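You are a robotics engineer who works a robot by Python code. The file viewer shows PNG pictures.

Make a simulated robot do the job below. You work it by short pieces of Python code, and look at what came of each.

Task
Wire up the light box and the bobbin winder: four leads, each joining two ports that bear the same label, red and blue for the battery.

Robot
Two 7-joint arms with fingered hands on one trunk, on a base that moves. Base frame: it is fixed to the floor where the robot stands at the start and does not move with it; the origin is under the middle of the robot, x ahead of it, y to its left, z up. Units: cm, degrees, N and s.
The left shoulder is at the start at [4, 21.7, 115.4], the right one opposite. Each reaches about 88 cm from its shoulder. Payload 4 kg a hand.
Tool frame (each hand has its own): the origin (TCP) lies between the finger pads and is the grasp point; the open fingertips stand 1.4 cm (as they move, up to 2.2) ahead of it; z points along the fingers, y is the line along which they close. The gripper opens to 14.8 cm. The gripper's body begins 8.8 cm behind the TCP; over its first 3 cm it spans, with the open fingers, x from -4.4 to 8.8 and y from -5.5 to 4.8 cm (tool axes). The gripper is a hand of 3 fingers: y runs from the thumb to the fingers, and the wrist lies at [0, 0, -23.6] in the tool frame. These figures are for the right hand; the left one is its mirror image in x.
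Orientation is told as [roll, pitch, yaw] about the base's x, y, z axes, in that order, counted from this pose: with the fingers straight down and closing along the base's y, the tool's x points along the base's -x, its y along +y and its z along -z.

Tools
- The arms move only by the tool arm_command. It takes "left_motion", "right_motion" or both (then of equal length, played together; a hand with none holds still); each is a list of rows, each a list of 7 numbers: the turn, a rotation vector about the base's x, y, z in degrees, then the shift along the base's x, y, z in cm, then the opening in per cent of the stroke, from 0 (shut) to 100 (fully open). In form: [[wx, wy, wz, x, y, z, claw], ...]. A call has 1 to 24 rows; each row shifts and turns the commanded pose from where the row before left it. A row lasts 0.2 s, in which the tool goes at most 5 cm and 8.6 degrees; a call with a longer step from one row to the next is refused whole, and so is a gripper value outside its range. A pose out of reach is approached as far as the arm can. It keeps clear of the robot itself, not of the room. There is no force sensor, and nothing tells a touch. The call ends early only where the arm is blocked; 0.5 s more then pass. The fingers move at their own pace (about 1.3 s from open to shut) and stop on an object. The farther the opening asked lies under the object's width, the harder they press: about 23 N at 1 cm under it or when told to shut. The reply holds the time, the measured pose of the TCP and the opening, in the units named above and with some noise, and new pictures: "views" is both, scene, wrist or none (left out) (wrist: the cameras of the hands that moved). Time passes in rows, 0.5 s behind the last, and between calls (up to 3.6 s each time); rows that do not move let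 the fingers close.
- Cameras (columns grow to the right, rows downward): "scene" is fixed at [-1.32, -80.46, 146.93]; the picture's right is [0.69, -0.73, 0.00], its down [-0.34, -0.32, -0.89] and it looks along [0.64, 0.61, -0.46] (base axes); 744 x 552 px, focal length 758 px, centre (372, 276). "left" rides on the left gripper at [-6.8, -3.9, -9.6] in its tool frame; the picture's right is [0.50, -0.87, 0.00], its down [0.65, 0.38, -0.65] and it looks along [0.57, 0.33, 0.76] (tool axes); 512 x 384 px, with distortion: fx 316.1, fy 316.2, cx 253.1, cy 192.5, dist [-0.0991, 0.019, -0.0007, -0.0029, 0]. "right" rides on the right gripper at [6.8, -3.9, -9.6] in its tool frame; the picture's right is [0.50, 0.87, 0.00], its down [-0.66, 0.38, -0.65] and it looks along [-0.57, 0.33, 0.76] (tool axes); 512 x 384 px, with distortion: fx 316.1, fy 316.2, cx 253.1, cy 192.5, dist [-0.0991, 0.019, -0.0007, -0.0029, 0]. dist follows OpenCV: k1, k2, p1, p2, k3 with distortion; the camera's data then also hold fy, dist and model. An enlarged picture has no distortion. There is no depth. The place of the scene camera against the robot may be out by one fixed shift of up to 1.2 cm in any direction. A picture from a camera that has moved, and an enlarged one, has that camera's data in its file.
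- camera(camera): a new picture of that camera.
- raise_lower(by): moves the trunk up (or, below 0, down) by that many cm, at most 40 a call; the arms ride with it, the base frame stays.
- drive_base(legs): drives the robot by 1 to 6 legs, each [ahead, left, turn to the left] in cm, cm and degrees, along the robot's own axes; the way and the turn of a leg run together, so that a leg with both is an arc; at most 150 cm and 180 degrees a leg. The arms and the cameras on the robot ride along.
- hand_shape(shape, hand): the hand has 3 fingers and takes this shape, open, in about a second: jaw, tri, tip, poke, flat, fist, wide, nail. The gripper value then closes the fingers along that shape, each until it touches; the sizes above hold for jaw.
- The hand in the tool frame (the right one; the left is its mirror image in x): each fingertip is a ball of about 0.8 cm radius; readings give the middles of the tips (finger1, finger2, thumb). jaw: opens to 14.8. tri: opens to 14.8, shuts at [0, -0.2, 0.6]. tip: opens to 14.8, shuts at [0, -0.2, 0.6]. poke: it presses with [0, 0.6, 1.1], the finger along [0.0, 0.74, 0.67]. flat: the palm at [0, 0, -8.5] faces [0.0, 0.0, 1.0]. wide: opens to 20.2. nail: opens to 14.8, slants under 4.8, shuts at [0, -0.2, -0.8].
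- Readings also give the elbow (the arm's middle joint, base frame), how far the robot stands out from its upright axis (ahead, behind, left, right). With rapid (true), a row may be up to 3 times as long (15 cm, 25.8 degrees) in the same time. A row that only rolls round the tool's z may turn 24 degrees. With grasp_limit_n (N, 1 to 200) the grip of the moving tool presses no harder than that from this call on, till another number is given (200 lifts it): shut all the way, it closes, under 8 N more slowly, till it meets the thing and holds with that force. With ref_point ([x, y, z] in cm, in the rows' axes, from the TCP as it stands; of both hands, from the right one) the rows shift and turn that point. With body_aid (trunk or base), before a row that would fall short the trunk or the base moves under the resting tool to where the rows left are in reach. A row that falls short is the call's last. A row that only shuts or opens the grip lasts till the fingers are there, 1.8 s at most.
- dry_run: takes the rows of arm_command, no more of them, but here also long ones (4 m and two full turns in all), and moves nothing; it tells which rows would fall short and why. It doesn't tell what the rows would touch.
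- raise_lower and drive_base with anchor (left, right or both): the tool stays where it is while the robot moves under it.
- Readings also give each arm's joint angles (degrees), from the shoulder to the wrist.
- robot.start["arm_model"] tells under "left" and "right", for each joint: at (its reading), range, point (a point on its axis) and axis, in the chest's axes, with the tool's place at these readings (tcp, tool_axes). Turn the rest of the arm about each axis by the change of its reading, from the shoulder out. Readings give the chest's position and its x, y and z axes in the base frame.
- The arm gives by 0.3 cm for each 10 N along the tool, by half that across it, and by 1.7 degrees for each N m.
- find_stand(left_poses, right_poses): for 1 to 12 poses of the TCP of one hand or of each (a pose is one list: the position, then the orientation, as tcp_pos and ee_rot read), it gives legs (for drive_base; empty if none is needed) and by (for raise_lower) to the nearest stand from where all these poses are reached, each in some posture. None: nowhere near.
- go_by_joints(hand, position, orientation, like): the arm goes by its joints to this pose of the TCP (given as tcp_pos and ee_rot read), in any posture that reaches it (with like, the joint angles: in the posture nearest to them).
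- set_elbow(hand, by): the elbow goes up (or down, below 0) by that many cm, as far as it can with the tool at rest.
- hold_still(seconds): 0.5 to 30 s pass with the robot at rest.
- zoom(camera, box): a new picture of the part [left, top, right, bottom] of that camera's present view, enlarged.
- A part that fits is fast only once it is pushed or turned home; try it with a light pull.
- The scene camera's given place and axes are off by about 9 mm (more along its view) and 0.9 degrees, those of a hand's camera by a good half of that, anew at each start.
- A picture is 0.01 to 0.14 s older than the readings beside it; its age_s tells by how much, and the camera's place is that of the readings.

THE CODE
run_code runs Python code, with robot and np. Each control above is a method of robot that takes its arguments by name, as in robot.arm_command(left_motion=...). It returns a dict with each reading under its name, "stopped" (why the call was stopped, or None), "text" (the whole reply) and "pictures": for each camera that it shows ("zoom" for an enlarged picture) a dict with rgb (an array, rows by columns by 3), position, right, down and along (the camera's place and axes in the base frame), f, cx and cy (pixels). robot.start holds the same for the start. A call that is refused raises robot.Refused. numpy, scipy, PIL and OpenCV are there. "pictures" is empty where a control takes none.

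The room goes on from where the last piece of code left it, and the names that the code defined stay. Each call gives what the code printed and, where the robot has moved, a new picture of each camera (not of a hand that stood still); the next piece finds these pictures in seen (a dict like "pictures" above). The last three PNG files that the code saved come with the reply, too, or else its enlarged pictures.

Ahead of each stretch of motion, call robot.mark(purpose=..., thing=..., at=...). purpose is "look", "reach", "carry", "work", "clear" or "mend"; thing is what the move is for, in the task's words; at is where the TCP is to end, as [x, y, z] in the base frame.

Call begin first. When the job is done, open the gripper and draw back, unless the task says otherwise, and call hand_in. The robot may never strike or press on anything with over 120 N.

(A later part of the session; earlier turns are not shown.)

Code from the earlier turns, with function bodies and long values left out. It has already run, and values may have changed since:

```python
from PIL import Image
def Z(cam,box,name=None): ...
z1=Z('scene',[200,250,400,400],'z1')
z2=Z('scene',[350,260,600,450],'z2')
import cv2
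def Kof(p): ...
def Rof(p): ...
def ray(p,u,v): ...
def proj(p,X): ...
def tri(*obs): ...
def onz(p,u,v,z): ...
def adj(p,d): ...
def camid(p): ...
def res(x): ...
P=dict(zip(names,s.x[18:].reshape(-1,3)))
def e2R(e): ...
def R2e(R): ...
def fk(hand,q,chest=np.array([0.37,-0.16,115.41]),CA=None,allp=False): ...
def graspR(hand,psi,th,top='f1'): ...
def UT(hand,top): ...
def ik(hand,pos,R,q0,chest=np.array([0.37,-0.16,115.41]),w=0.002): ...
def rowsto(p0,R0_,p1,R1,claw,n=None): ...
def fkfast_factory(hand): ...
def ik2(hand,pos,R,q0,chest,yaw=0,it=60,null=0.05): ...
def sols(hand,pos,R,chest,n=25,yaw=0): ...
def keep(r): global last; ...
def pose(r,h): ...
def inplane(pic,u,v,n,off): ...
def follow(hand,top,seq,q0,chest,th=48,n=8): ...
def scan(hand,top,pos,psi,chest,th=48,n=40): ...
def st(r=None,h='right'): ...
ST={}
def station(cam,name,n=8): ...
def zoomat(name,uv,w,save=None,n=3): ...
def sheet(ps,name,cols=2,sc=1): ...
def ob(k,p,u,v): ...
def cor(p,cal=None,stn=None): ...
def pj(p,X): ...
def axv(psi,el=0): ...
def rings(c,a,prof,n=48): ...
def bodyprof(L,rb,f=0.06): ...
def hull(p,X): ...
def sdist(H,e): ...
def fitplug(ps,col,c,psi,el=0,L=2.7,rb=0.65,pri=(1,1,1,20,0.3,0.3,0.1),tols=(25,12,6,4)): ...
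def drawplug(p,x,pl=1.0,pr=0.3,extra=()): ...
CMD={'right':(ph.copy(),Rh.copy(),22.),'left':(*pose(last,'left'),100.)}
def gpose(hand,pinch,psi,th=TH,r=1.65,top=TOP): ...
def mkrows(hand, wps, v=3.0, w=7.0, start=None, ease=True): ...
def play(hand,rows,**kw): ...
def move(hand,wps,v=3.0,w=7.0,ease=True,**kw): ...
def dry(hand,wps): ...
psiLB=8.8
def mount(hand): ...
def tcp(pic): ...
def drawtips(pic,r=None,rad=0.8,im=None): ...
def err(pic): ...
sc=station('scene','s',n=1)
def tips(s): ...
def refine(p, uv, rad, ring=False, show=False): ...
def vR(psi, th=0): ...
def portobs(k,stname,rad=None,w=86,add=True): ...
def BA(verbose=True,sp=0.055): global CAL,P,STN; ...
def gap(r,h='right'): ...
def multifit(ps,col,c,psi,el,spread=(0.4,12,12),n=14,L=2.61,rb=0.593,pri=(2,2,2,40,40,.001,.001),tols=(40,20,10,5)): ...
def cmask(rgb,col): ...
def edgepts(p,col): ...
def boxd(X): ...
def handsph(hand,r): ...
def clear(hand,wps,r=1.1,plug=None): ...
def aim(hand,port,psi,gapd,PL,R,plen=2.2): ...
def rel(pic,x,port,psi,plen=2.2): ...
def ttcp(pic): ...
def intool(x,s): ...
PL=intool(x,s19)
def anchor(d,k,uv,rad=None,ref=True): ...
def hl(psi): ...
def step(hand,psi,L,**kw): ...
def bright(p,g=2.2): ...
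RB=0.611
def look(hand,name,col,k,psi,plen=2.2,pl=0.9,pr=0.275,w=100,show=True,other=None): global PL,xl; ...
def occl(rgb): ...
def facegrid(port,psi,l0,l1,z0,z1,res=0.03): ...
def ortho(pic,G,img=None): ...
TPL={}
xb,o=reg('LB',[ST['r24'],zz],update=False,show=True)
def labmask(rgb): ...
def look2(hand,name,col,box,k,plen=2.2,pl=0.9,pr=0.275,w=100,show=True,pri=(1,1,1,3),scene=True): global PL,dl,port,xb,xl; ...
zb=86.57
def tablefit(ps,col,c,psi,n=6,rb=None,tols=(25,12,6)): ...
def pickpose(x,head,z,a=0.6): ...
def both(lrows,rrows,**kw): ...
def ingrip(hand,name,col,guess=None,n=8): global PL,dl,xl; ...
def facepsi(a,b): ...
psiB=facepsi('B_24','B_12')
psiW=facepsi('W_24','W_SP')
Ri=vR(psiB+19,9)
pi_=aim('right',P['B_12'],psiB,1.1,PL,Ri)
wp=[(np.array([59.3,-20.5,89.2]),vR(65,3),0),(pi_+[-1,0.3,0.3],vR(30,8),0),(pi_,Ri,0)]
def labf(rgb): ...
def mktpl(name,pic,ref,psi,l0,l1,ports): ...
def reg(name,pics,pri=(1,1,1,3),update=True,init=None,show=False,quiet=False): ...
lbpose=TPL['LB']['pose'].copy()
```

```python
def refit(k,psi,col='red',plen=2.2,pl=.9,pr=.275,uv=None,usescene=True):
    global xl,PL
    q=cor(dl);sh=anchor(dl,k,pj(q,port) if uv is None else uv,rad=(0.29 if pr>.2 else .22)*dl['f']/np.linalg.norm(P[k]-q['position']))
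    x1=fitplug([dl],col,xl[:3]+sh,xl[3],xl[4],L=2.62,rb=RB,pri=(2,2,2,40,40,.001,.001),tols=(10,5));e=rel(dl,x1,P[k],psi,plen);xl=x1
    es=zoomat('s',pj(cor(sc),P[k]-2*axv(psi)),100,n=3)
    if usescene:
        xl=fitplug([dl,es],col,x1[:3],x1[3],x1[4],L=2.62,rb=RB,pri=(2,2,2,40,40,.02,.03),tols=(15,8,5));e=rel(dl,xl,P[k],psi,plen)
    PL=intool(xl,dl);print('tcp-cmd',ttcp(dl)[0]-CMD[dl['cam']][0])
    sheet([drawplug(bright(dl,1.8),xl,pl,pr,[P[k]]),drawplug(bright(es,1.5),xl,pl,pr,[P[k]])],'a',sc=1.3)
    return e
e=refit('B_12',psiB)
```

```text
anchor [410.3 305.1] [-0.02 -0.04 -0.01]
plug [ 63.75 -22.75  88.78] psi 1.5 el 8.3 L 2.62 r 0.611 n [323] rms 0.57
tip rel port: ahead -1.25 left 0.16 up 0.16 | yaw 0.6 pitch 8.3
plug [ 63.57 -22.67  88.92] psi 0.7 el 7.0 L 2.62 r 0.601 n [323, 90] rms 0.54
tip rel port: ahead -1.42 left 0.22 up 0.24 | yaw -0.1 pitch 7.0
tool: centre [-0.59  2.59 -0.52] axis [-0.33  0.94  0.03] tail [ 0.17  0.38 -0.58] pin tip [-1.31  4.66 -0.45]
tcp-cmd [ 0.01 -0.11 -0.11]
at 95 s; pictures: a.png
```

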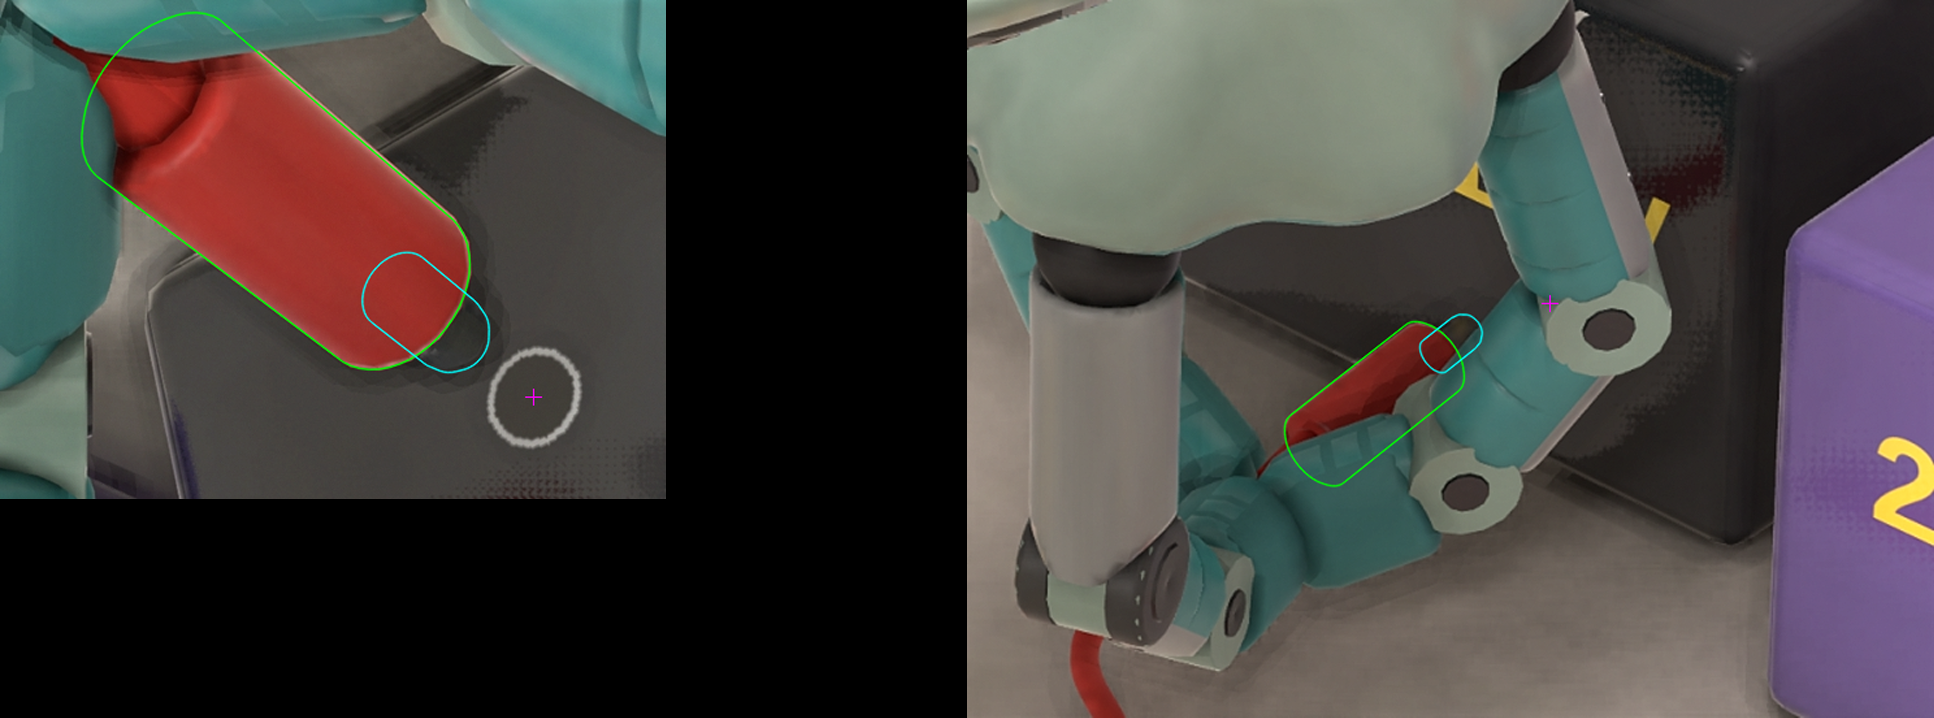

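```python
step('right',psiB,[(0.4,-0.12,-0.12),(0.4,-0.08,-0.1),(0.25,0,0)])
e=look2('right','r32','red','B','B_12',pri=(.3,.3,.3,.3),show=False)
e=refit('B_12',psiB)
```

```text
t 96.4 stopped None [61.96, -22.94, 87.84] [8.9, 0.1, -70.2] w 0.02 [[1.07, 0.52, -0.64], [-0.73, 0.27, -0.7], [0.06, -0.5, -0.67]] q [100.2, 32.9, -116.9, 77.5, 120.7, -74.1, 42.6] el [35.7, -38.93, 119.7] chest [0.6, -0.05, 115.27]
  meas-cmd [-0.12  0.09 -0.05] [ 0.06  0.13 -0.02]
r32 pos [ 54.55 -18.47  96.65] sd [0. 0. 0.] rot sd [0. 0. 0.]
reg B [ 67.2  -22.76  88.78   0.67] moved [ 0.02  0.08 -0.17 -0.14] rms 0.102 seen 0.46
best 307 [ 64.54 -22.78  88.55   2.52   9.32   2.62   0.61]
tool: centre [-0.69  2.66 -0.4 ] axis [-0.29  0.96 -0.02] tail [-0.    0.43 -0.36] pin tip [-1.33  4.76 -0.43]
tip rel port: ahead -0.49 left 0.07 up 0.13 | yaw 1.8 pitch 9.3
tcp-cmd [-0.19  0.02 -0.15]
anchor [368.4 277.8] [ 0.06 -0.08  0.16]
plug [ 64.6  -22.86  88.71] psi 2.5 el 9.3 L 2.62 r 0.611 n [331] rms 0.62
tip rel port: ahead -0.40 left 0.08 up 0.12 | yaw 1.7 pitch 9.3
plug [ 64.63 -22.85  88.72] psi 0.8 el 6.4 L 2.63 r 0.611 n [331, 92] rms 1.00
tip rel port: ahead -0.36 left 0.02 up 0.02 | yaw -0.0 pitch 6.4
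tool: centre [-0.69  2.69 -0.41] axis [-0.33  0.95  0.03] tail [ 0.07  0.48 -0.49] pin tip [-1.4   4.76 -0.34]
tcp-cmd [-0.13 -0.06  0.01]
at 96 s; pictures: scene, right, a.png
```

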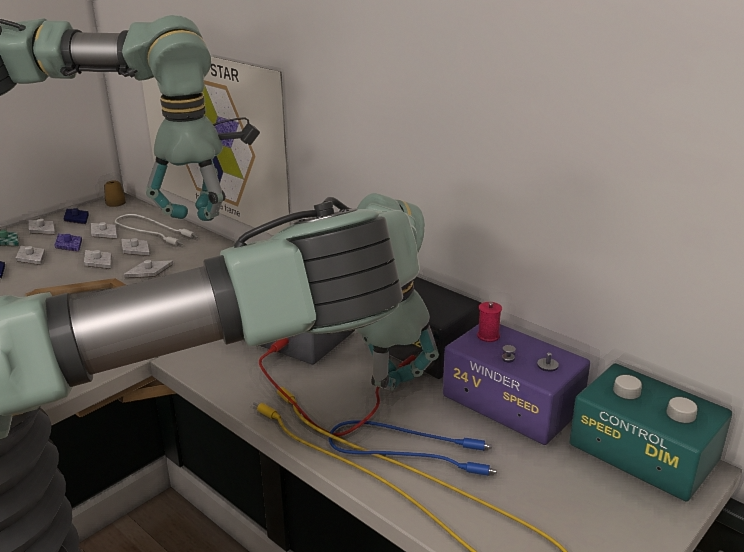

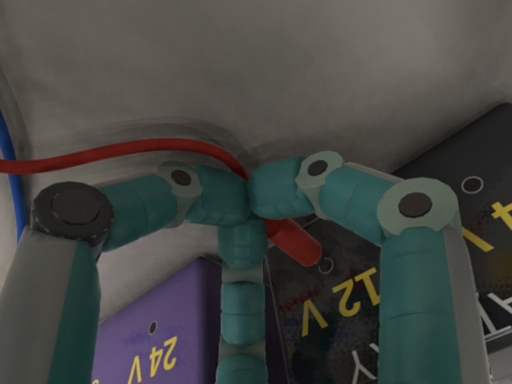

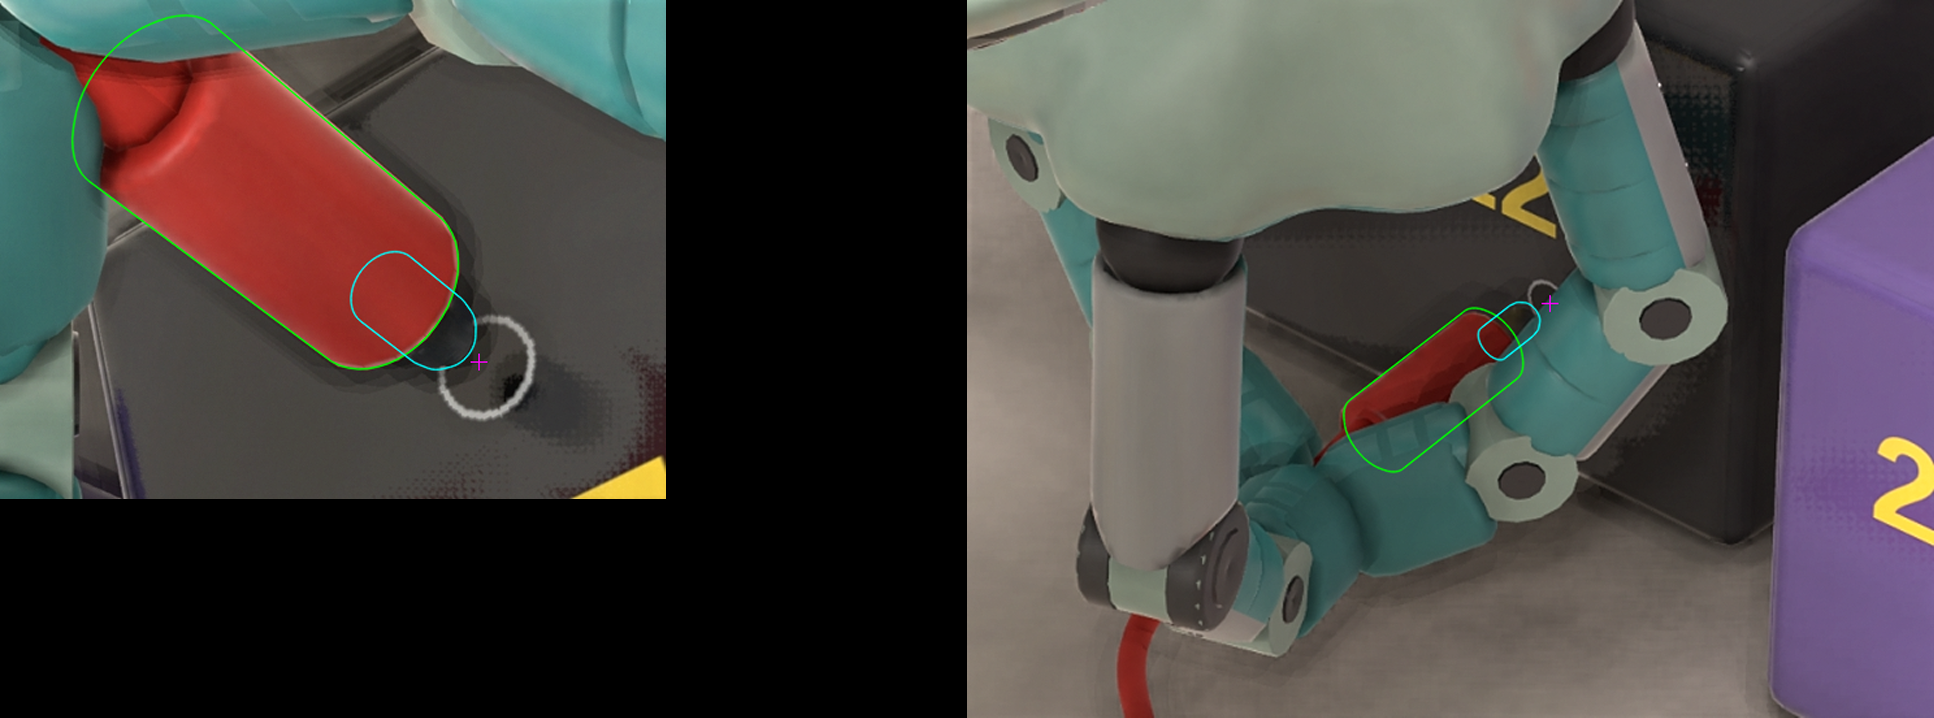

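```python
robot.mark(purpose='work',thing='red lead plug into battery 12 V',at=(CMD['right'][0]+[1.9,0,.5]).round(1).tolist())
step('right',psiB,[(0.25,-0.04,-0.04),(0.25,0,0),(0.25,0,0.08),(0.2,0,0.15)]);gap(last)
e=look2('right','r33','red','B','B_12',pri=(.3,.3,.3,.3))
```

```text
t 97.9 stopped None [62.87, -23.09, 88.03] [8.9, 0.2, -70.2] w 0.02 [[1.05, 0.5, -0.63], [-0.73, 0.27, -0.7], [0.06, -0.56, -0.72]] q [99.6, 31.9, -116.1, 74.4, 121.9, -74.9, 40.8] el [36.0, -38.57, 119.35] chest [0.54, -0.06, 115.27]
  meas-cmd [-0.16 -0.04 -0.05] [ 0.15  0.16 -0.02]
t 97.9 w 0.02 [[1.05, 0.5, -0.63], [-0.73, 0.27, -0.7], [0.06, -0.56, -0.72]] gaps f1f2 1.80 f1t 1.45 f2t 1.15 z 88.03
r33 pos [ 55.45 -18.68  96.92] sd [0. 0. 0.] rot sd [0. 0. 0.]
reg B [ 67.22 -22.93  88.88   0.56] moved [ 0.04 -0.09 -0.06 -0.26] rms 0.070 seen 0.40
best 295 [ 65.24 -22.94  88.78   4.48   8.91   2.62   0.61]
tool: centre [-0.57  2.48 -0.38] axis [-0.26  0.97 -0.01] tail [ 0.03  0.23 -0.37] pin tip [-1.15  4.6  -0.4 ]
tip rel port: ahead 0.19 left 0.15 up 0.24 | yaw 3.9 pitch 8.9
tcp-cmd [-0.24 -0.16 -0.07]
at 98 s; pictures: scene, right, a.png
```

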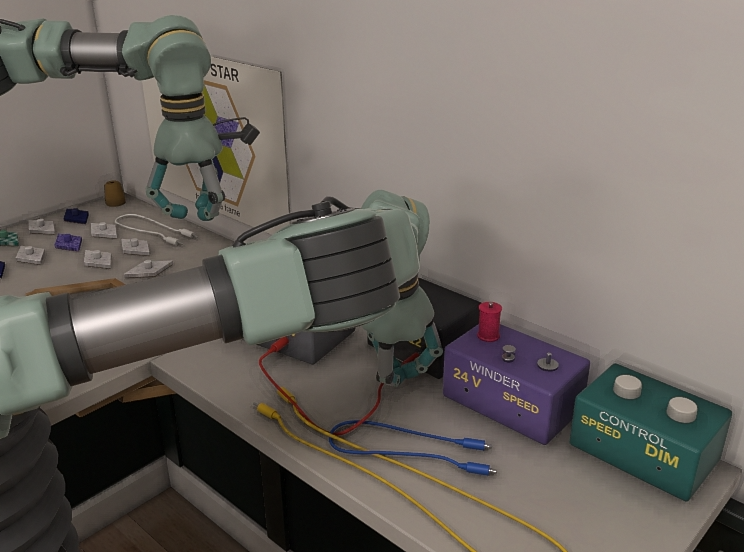

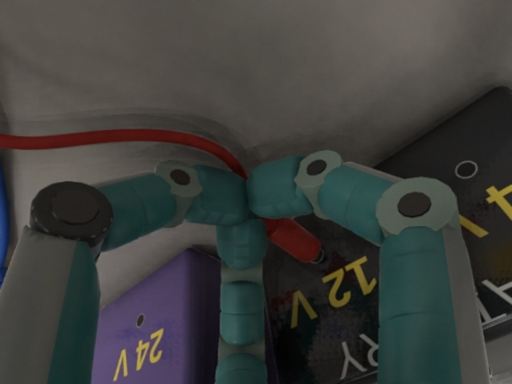

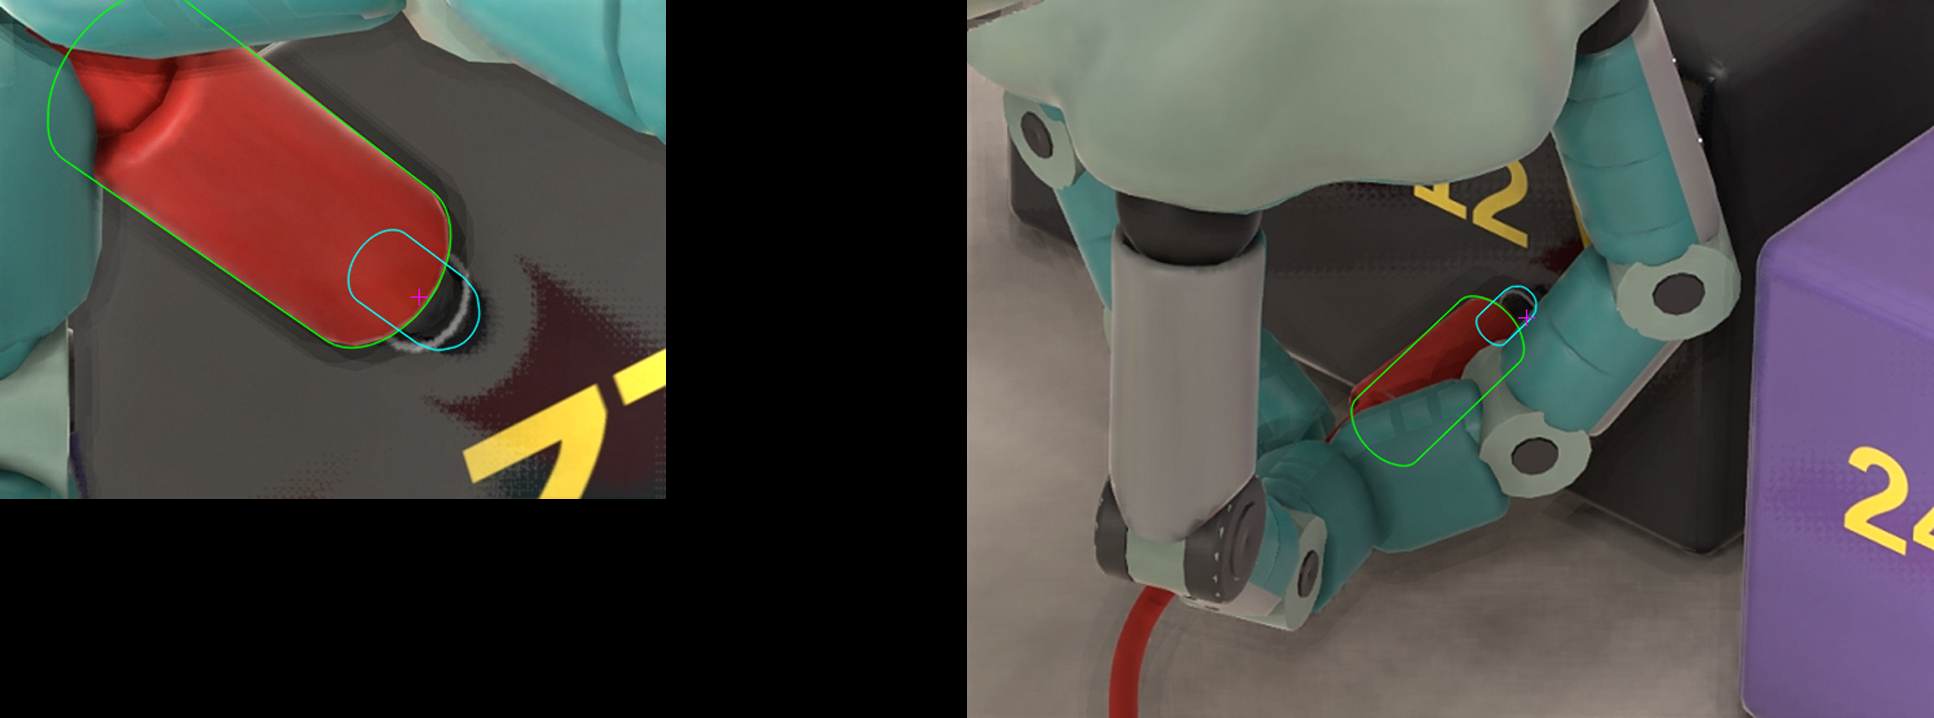

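```python
def pivotpose(hand,R1,shift,pt=np.array([0,0.35,-0.5])):
    p,R,c=CMD[hand];return (p+R@pt+np.array(shift)-R1@pt,R1,c)
h,l,u=hl(psiB)
w1_=pivotpose('right',vR(psiB+18,10),0.25*h+0.1*l+0.3*u);w2_=pivotpose('right',vR(psiB+13,13),0.75*h+0.15*l+0.42*u)
move('right',[w1_,w2_],v=0.25,w=2,ease=False);gap(last)
e=look2('right','r34','red','B','B_12',pri=(.6,.3,.3,1))
```

```text
t 99.4 stopped None [63.59, -23.03, 88.4] [12.6, 0.2, -76.0] w 0.02 [[1.0, 0.23, -0.71], [-0.79, 0.27, -0.78], [-0.01, -0.76, -0.74]] q [100.7, 32.3, -118.2, 77.2, 117.0, -69.4, 48.0] el [36.31, -39.0, 120.32] chest [0.46, -0.05, 115.54]
  meas-cmd [-0.22 -0.17 -0.09] [0.1  0.44 0.19]
t 99.4 w 0.02 [[1.0, 0.23, -0.71], [-0.79, 0.27, -0.78], [-0.01, -0.76, -0.74]] gaps f1f2 1.79 f1t 1.41 f2t 1.29 z 88.4
r34 pos [ 56.16 -17.86  96.94] sd [0. 0. 0.] rot sd [0. 0. 0.]
reg B [ 67.25 -22.88  88.95   0.71] moved [ 0.07 -0.04  0.   -0.1 ] rms 0.046 seen 0.44
best 177 [ 66.46 -22.63  89.34   8.55  14.52   2.62   0.61]
tool: centre [-0.33  3.04 -0.25] axis [-0.09  1.   -0.03] tail [-0.11  0.72 -0.17] pin tip [-0.53  5.23 -0.33]
tip rel port: ahead 1.33 left 0.54 up 0.95 | yaw 7.8 pitch 14.5
tcp-cmd [-0.25 -0.16 -0.06]
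at 99 s; pictures: scene, right, a.png
```

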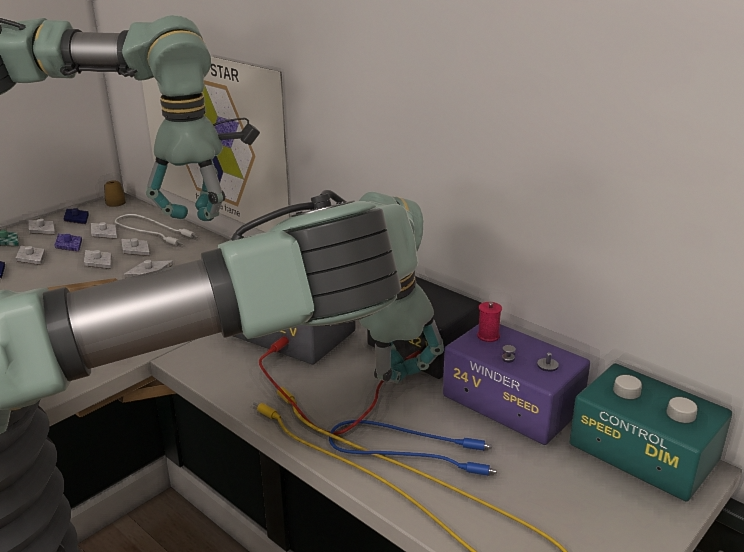

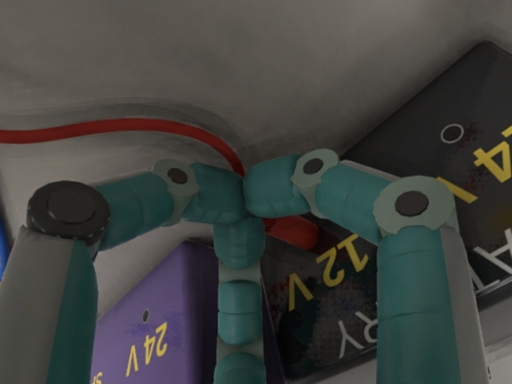

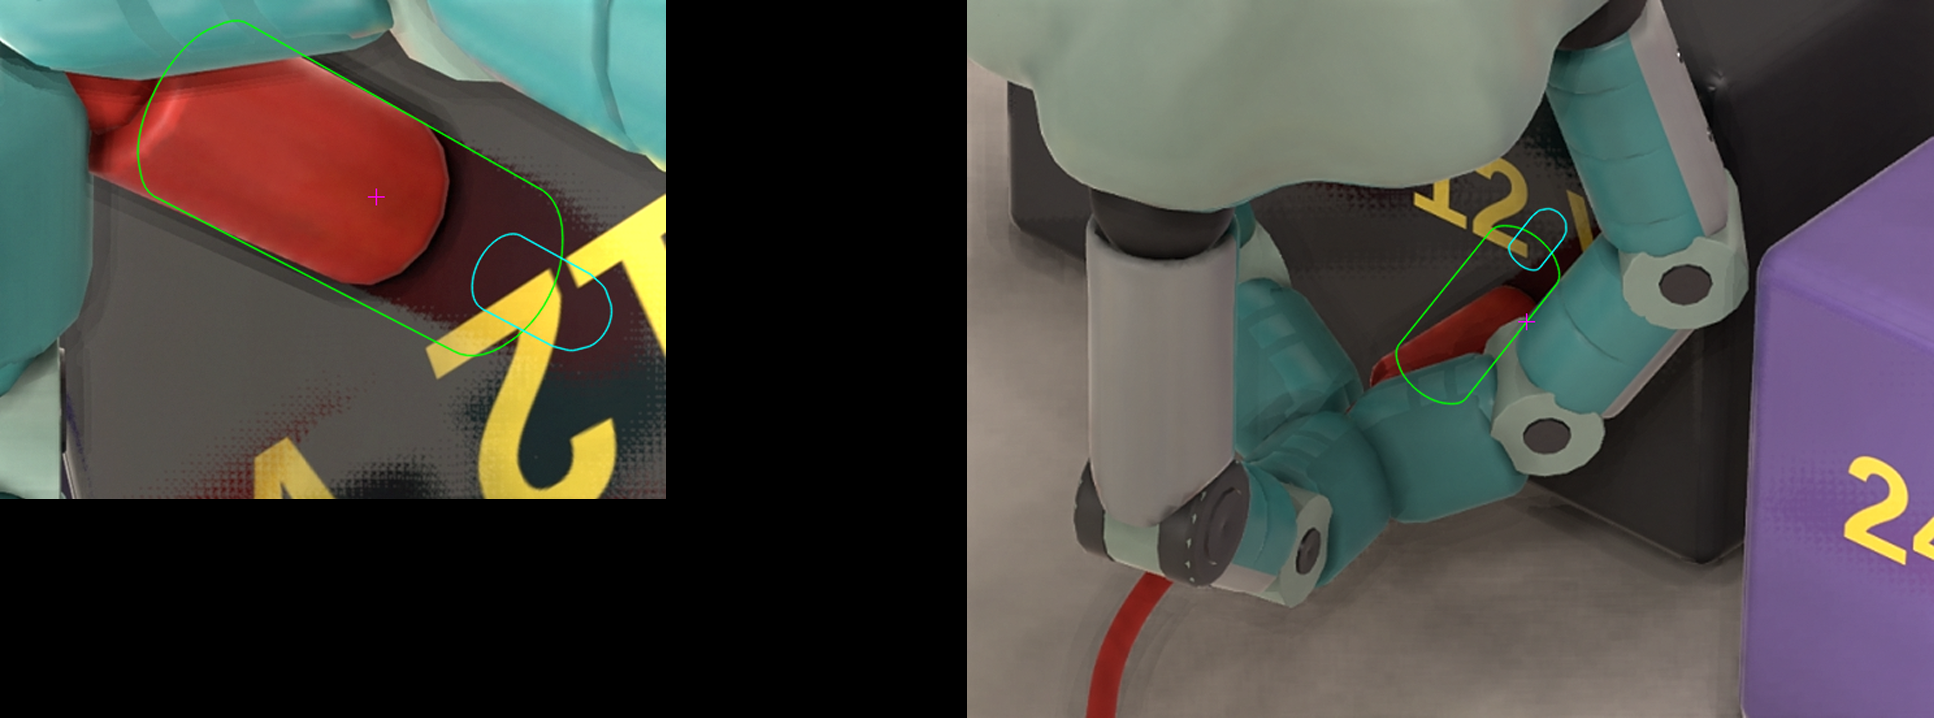

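```python
_cm=cmask
def cmask(rgb,col):
    m=_cm(rgb,col)
    if col=='teal': return m
    f=cv2.GaussianBlur(rgb,(0,0),0.7).astype(float);r,g,b=f[...,0],f[...,1],f[...,2]
    ch={'red':r-(g+b)/2,'yellow':(r+g)/2-b,'blue':b-r}[col]
    if (m>2).sum()<50: return m
    return np.minimum(m,ch/(0.3*np.percentile(ch[m>2],80)))
def depth(col,plen=2.2,pl=.9,pr=.275):
    global xl,PL
    a=axv(xb[3]);xl=multifit([dl],col,port-1.45*a,xb[3],0,L=2.62,rb=RB,n=3,spread=(.1,3,3),pri=(2,2,2,1.5,1.5,.001,.001),tols=(25,12,6))
    PL=intool(xl,dl);e=rel(dl,xl,port,xb[3],1.31);v=port-cor(dl)['position'];v/=np.linalg.norm(v);v=np.array(hl(xb[3]))@v
    t=-(e[1]*v[1]+e[2]*v[2])/(v[1]**2+v[2]**2);print('shoulder gap %.2f'%(-(e[0]+t*v[0])),'off-axis',(e+t*v)[1:])
    sheet([drawplug(bright(dl,1.8),xl,pl,pr,[port])],'a',cols=1,sc=1.3)
depth('red')
```

```text
best 287 [ 65.77 -22.81  89.07   0.91   0.82   2.62   0.61]
tool: centre [-0.33  2.28 -0.14] axis [-0.23  0.95  0.2 ] tail [ 0.2   0.06 -0.61] pin tip [-0.83  4.38  0.3 ]
tip rel port: ahead -0.17 left 0.09 up 0.14 | yaw 0.2 pitch 0.8
shoulder gap -0.02 off-axis [-0.01  0.01]
at 99 s; pictures: a.png
```

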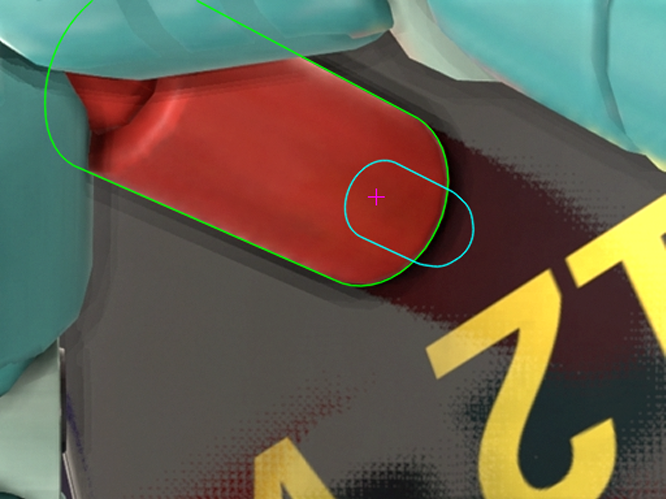

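```python
step('right',psiB,[(0.2,0,0),(0.15,0,0)]);gap(last)
e=look2('right','r35','red','B','B_12',pri=(.6,.3,.3,1),show=False);depth('red');i1=np.array(Image.open('a.png'))
robot.mark(purpose='work',thing='light pull on red plug',at=(CMD['right'][0]-1.4*axv(psiB)).round(1).tolist())
step('right',psiB,[(-0.5,0,0),(-0.5,0,0),(-0.4,0,0)]);gap(last)
e=look2('right','r36','red','B','B_12',pri=(.6,.3,.3,1),show=False);depth('red');i2=np.array(Image.open('a.png'))
sheet([i1,i2],'a')
```

```text
t 100.2 stopped None [63.82, -22.89, 88.27] [12.6, 0.2, -76.1] w 0.02 [[1.0, 0.23, -0.71], [-0.79, 0.27, -0.78], [-0.01, -0.76, -0.74]] q [100.4, 32.0, -118.0, 76.4, 117.2, -69.5, 47.7] el [36.22, -38.83, 120.13] chest [0.5, -0.02, 115.68]
  meas-cmd [-0.34 -0.04 -0.22] [0.1  0.44 0.09]
t 100.2 w 0.02 [[1.0, 0.23, -0.71], [-0.79, 0.27, -0.78], [-0.01, -0.76, -0.74]] gaps f1f2 1.79 f1t 1.41 f2t 1.29 z 88.27
r35 pos [ 56.37 -17.71  97.04] sd [0. 0. 0.] rot sd [0. 0. 0.]
reg B [ 67.3  -22.73  89.08   0.64] moved [ 0.12  0.11  0.13 -0.17] rms 0.050 seen 0.44
best 222 [ 66.33 -22.68  89.17   2.64   2.61   2.62   0.61]
tool: centre [-0.43  2.6  -0.07] axis [-0.2   0.97  0.17] tail [ 0.02  0.35 -0.47] pin tip [-0.86  4.73  0.3 ]
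tip rel port: ahead 1.22 left 0.14 up 0.20 | yaw 2.0 pitch 2.6
tcp-cmd [-0.39 -0.01  0.04]
best 285 [ 65.9  -22.67  89.19   1.23   1.14   2.62   0.61]
tool: centre [-0.32  2.21 -0.18] axis [-0.22  0.96  0.2 ] tail [ 0.19 -0.02 -0.63] pin tip [-0.8   4.31  0.25]
tip rel port: ahead -0.09 left 0.10 up 0.13 | yaw 0.6 pitch 1.1
shoulder gap -0.10 off-axis [-0.  0.]
t 101.2 stopped None [63.06, -23.0, 88.53] [13.0, 0.0, -76.1] w 0.02 [[0.99, 0.51, -0.64], [-0.52, 0.28, -0.68], [0.0, -0.45, -0.72]] q [101.4, 33.4, -118.5, 80.1, 115.5, -68.9, 50.1] el [35.58, -39.45, 120.68] chest [0.72, -0.04, 115.69]
  meas-cmd [ 0.3  -0.13  0.04] [ 0.   -0.    0.08]
t 101.2 w 0.02 [[0.99, 0.51, -0.64], [-0.52, 0.28, -0.68], [0.0, -0.45, -0.72]] gaps f1f2 1.53 f1t 1.38 f2t 0.90 z 88.53
r36 pos [ 55.62 -17.84  97.08] sd [0.01 0.01 0.  ] rot sd [0. 0. 0.]
reg B [ 67.32 -22.86  89.02   0.51] moved [ 0.14 -0.02  0.07 -0.3 ] rms 0.049 seen 0.48
best 288 [ 65.8  -22.78  89.2   -0.64  -2.51   2.62   0.61]
tool: centre [-0.42  2.79  0.04] axis [-0.25  0.93  0.26] tail [ 0.16  0.62 -0.57] pin tip [-0.97  4.84  0.61]
tip rel port: ahead 0.69 left 0.05 up 0.08 | yaw -1.2 pitch -2.5
tcp-cmd [ 0.29 -0.15  0.12]
best 287 [ 65.82 -22.79  89.18  -0.26  -2.07   2.62   0.61]
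tool: centre [-0.43  2.79  0.05] axis [-0.24  0.94  0.25] tail [ 0.13  0.61 -0.54] pin tip [-0.97  4.85  0.61]
tip rel port: ahead -0.19 left 0.07 up 0.12 | yaw -0.8 pitch -2.1
shoulder gap 0.03 off-axis [-0.01  0.01]
at 101 s; pictures: scene, right, a.png
```

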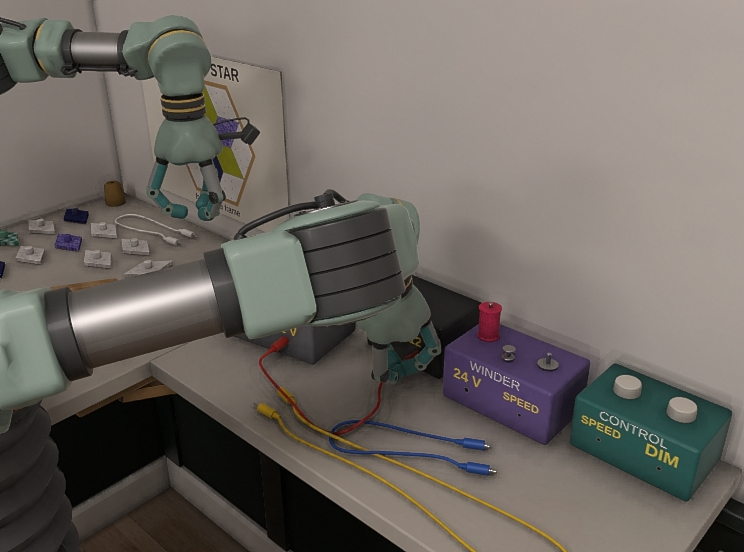

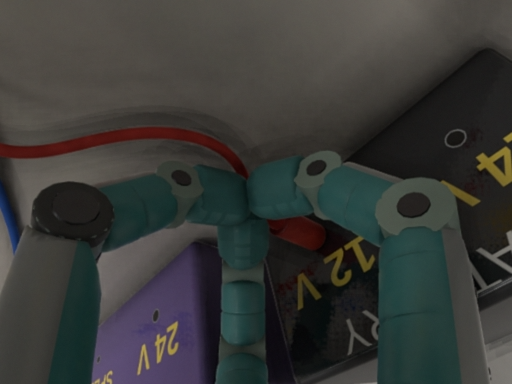

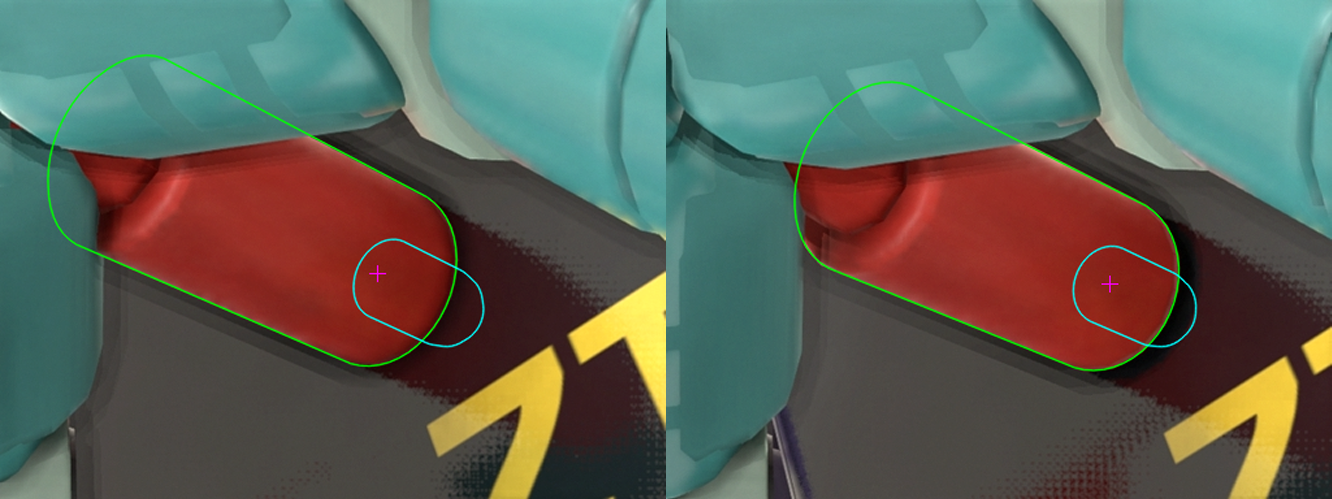

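```python
robot.mark(purpose='work',thing='red lead plug into battery 12 V',at=(CMD['right'][0]+1.4*axv(psiB)).round(1).tolist())
step('right',psiB,[(0.6,0,0),(0.5,0,0),(0.35,0,0),(0,0,0),(-0.6,0,0)]);gap(last)
e=look2('right','r37','red','B','B_12',pri=(.6,.3,.3,1),show=False);depth('red')
e1=zoomat('s',(400,440),260,n=2)
Image.fromarray(bright(e1,1.3)['rgb']).resize((1488,1104),Image.BICUBIC).save('b.png')
```

```text
t 103.1 stopped None [63.73, -22.87, 88.3] [12.8, 0.2, -76.1] w 0.02 [[1.05, 0.44, -0.74], [-0.65, 0.24, -0.7], [0.04, -0.62, -0.79]] q [100.6, 32.7, -117.9, 77.8, 116.4, -69.5, 48.6] el [36.05, -39.08, 120.26] chest [0.62, -0.06, 115.59]
  meas-cmd [ 0.12 -0.01 -0.19] [0.15 0.24 0.08]
t 103.1 w 0.02 [[1.05, 0.44, -0.74], [-0.65, 0.24, -0.7], [0.04, -0.62, -0.79]] gaps f1f2 1.71 f1t 1.46 f2t 1.11 z 88.3
r37 pos [ 56.13 -17.8   97.04] sd [0. 0. 0.] rot sd [0. 0. 0.]
reg B [ 67.24 -22.76  89.08   0.63] moved [ 0.06  0.07  0.13 -0.18] rms 0.050 seen 0.43
best 230 [ 66.12 -22.7   89.21   0.84  -0.5    2.62   0.61]
tool: centre [-0.35  2.66 -0.07] axis [-0.22  0.95  0.22] tail [ 0.18  0.45 -0.59] pin tip [-0.84  4.74  0.42]
tip rel port: ahead 1.08 left 0.08 up 0.11 | yaw 0.2 pitch -0.5
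tcp-cmd [-0.07 -0.12  0.06]
best 292 [ 65.82 -22.7   89.21   1.85   0.93   2.62   0.61]
tool: centre [-0.28  2.37 -0.14] axis [-0.21  0.96  0.2 ] tail [ 0.2   0.14 -0.61] pin tip [-0.73  4.48  0.3 ]
tip rel port: ahead -0.11 left 0.10 up 0.15 | yaw 1.2 pitch 0.9
shoulder gap -0.11 off-axis [-0.01  0.01]
at 103 s; pictures: scene, right, a.png, b.png
```

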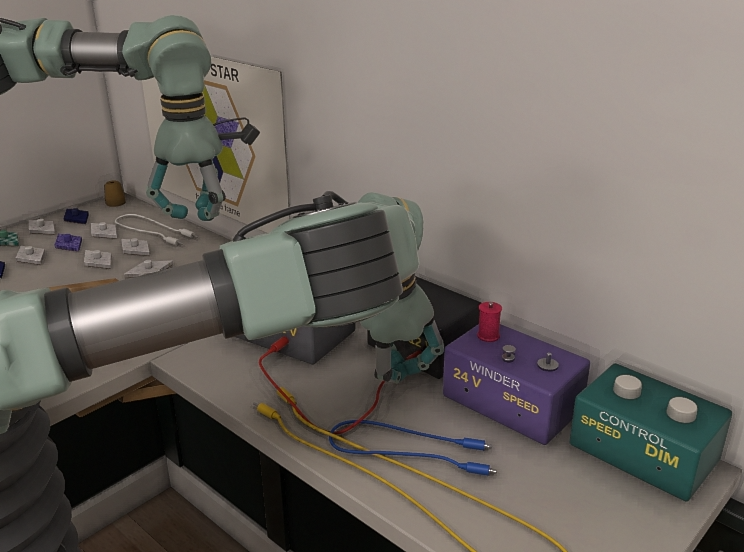

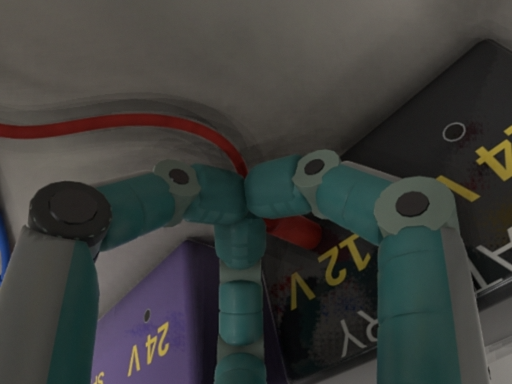

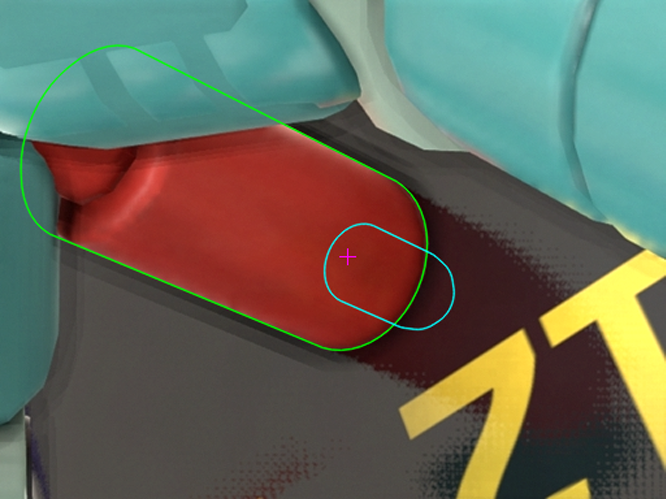

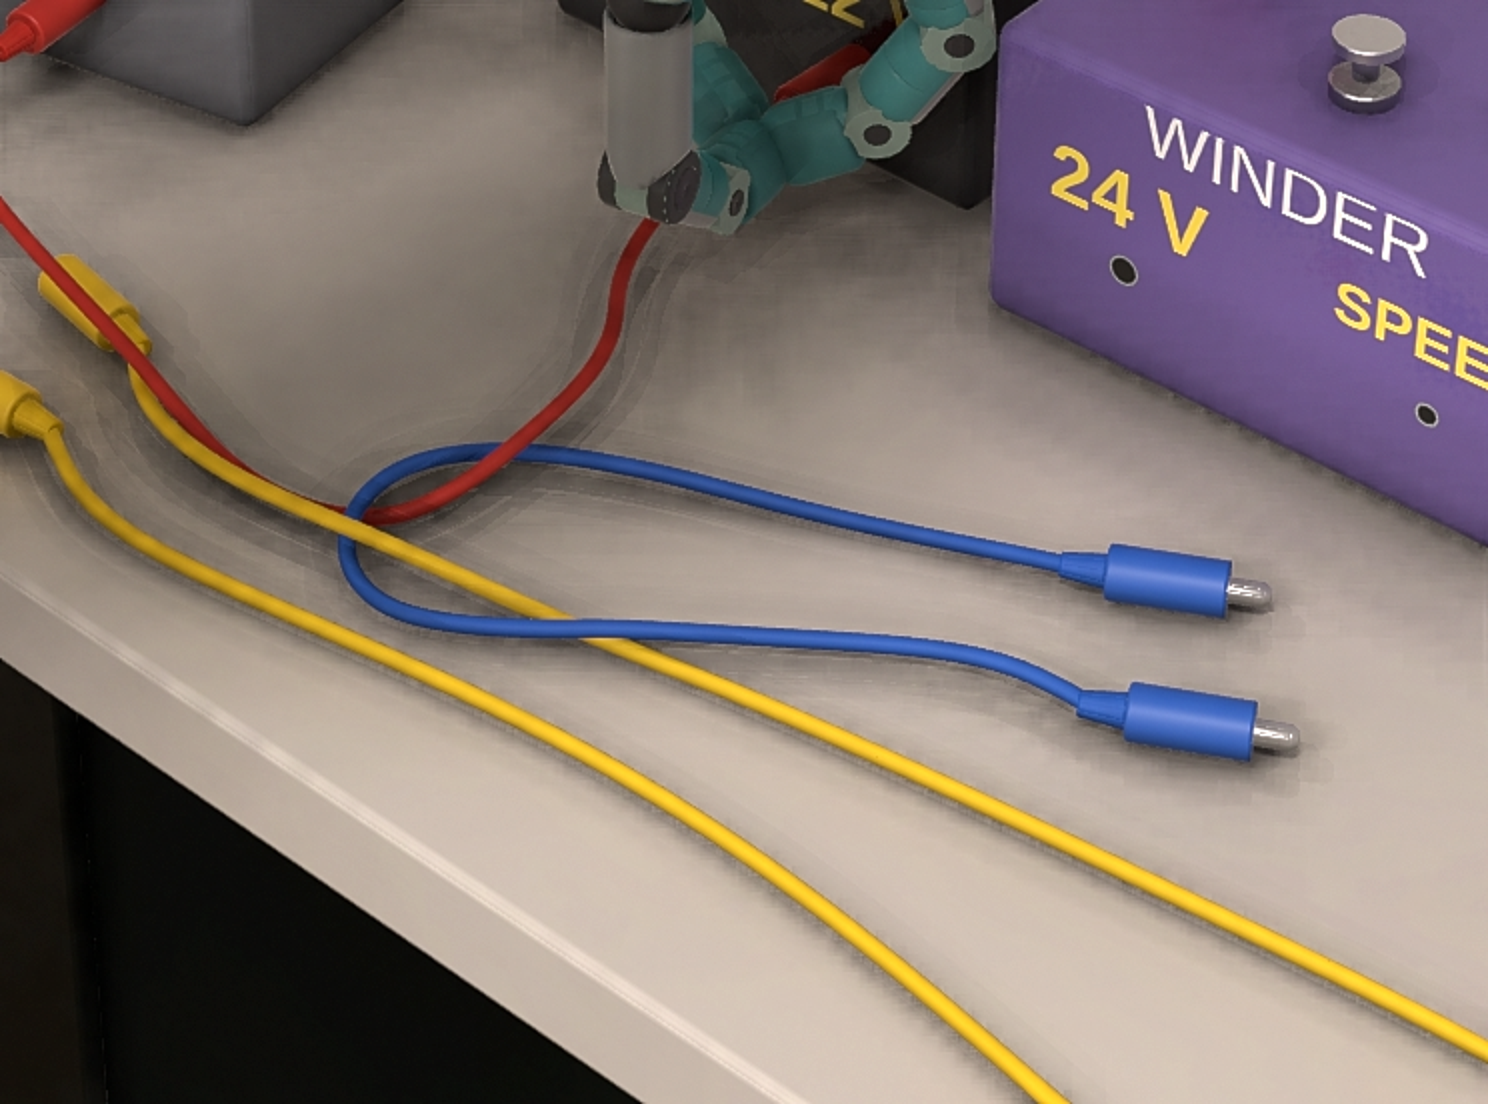

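```python
s=robot.camera(camera='scene')['pictures']['scene']
Image.fromarray(cv2.resize(s['rgb'],None,fx=1.6,fy=1.6,interpolation=cv2.INTER_CUBIC)).save('a.png')
```

```text
at 103 s; pictures: a.png
```

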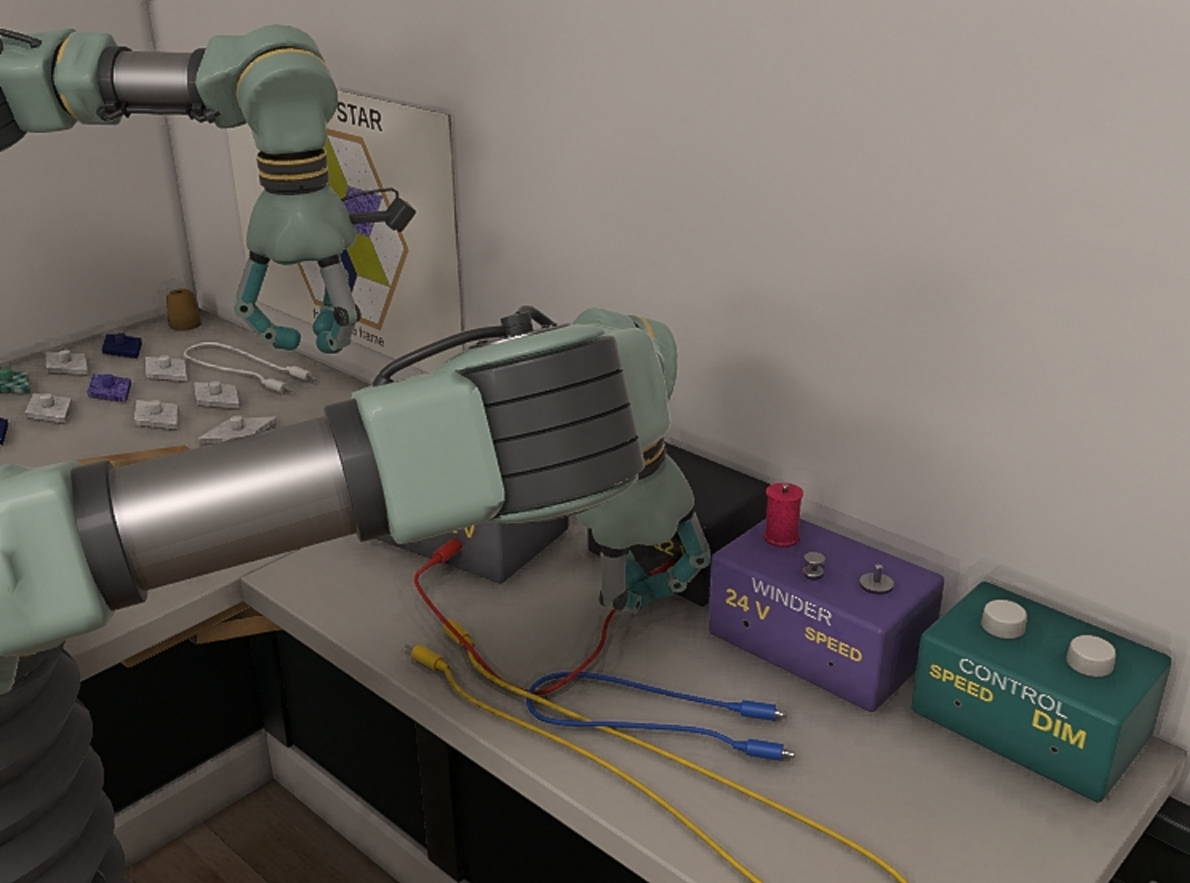

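```python
a=zoomat('s',(345,430),130,n=6); b=zoomat('s',(470,455),110,n=6); c=zoomat('s',(285,400),110,n=6); d=zoomat('s',(400,370),130,n=6)
sheet([bright(a,1.5),bright(b,1.5),bright(c,1.5),bright(d,1.5)],'a',cols=2,sc=1)
zb_=b
q=cor(sc)
for k,uv in dict(A=(475,443),B=(483,469)).items(): print(k,onz(q,*uv,zb))
```

```text
A [ 59.53 -38.21  86.57]
B [ 56.43 -41.68  86.57]
at 103 s; pictures: a.png
```

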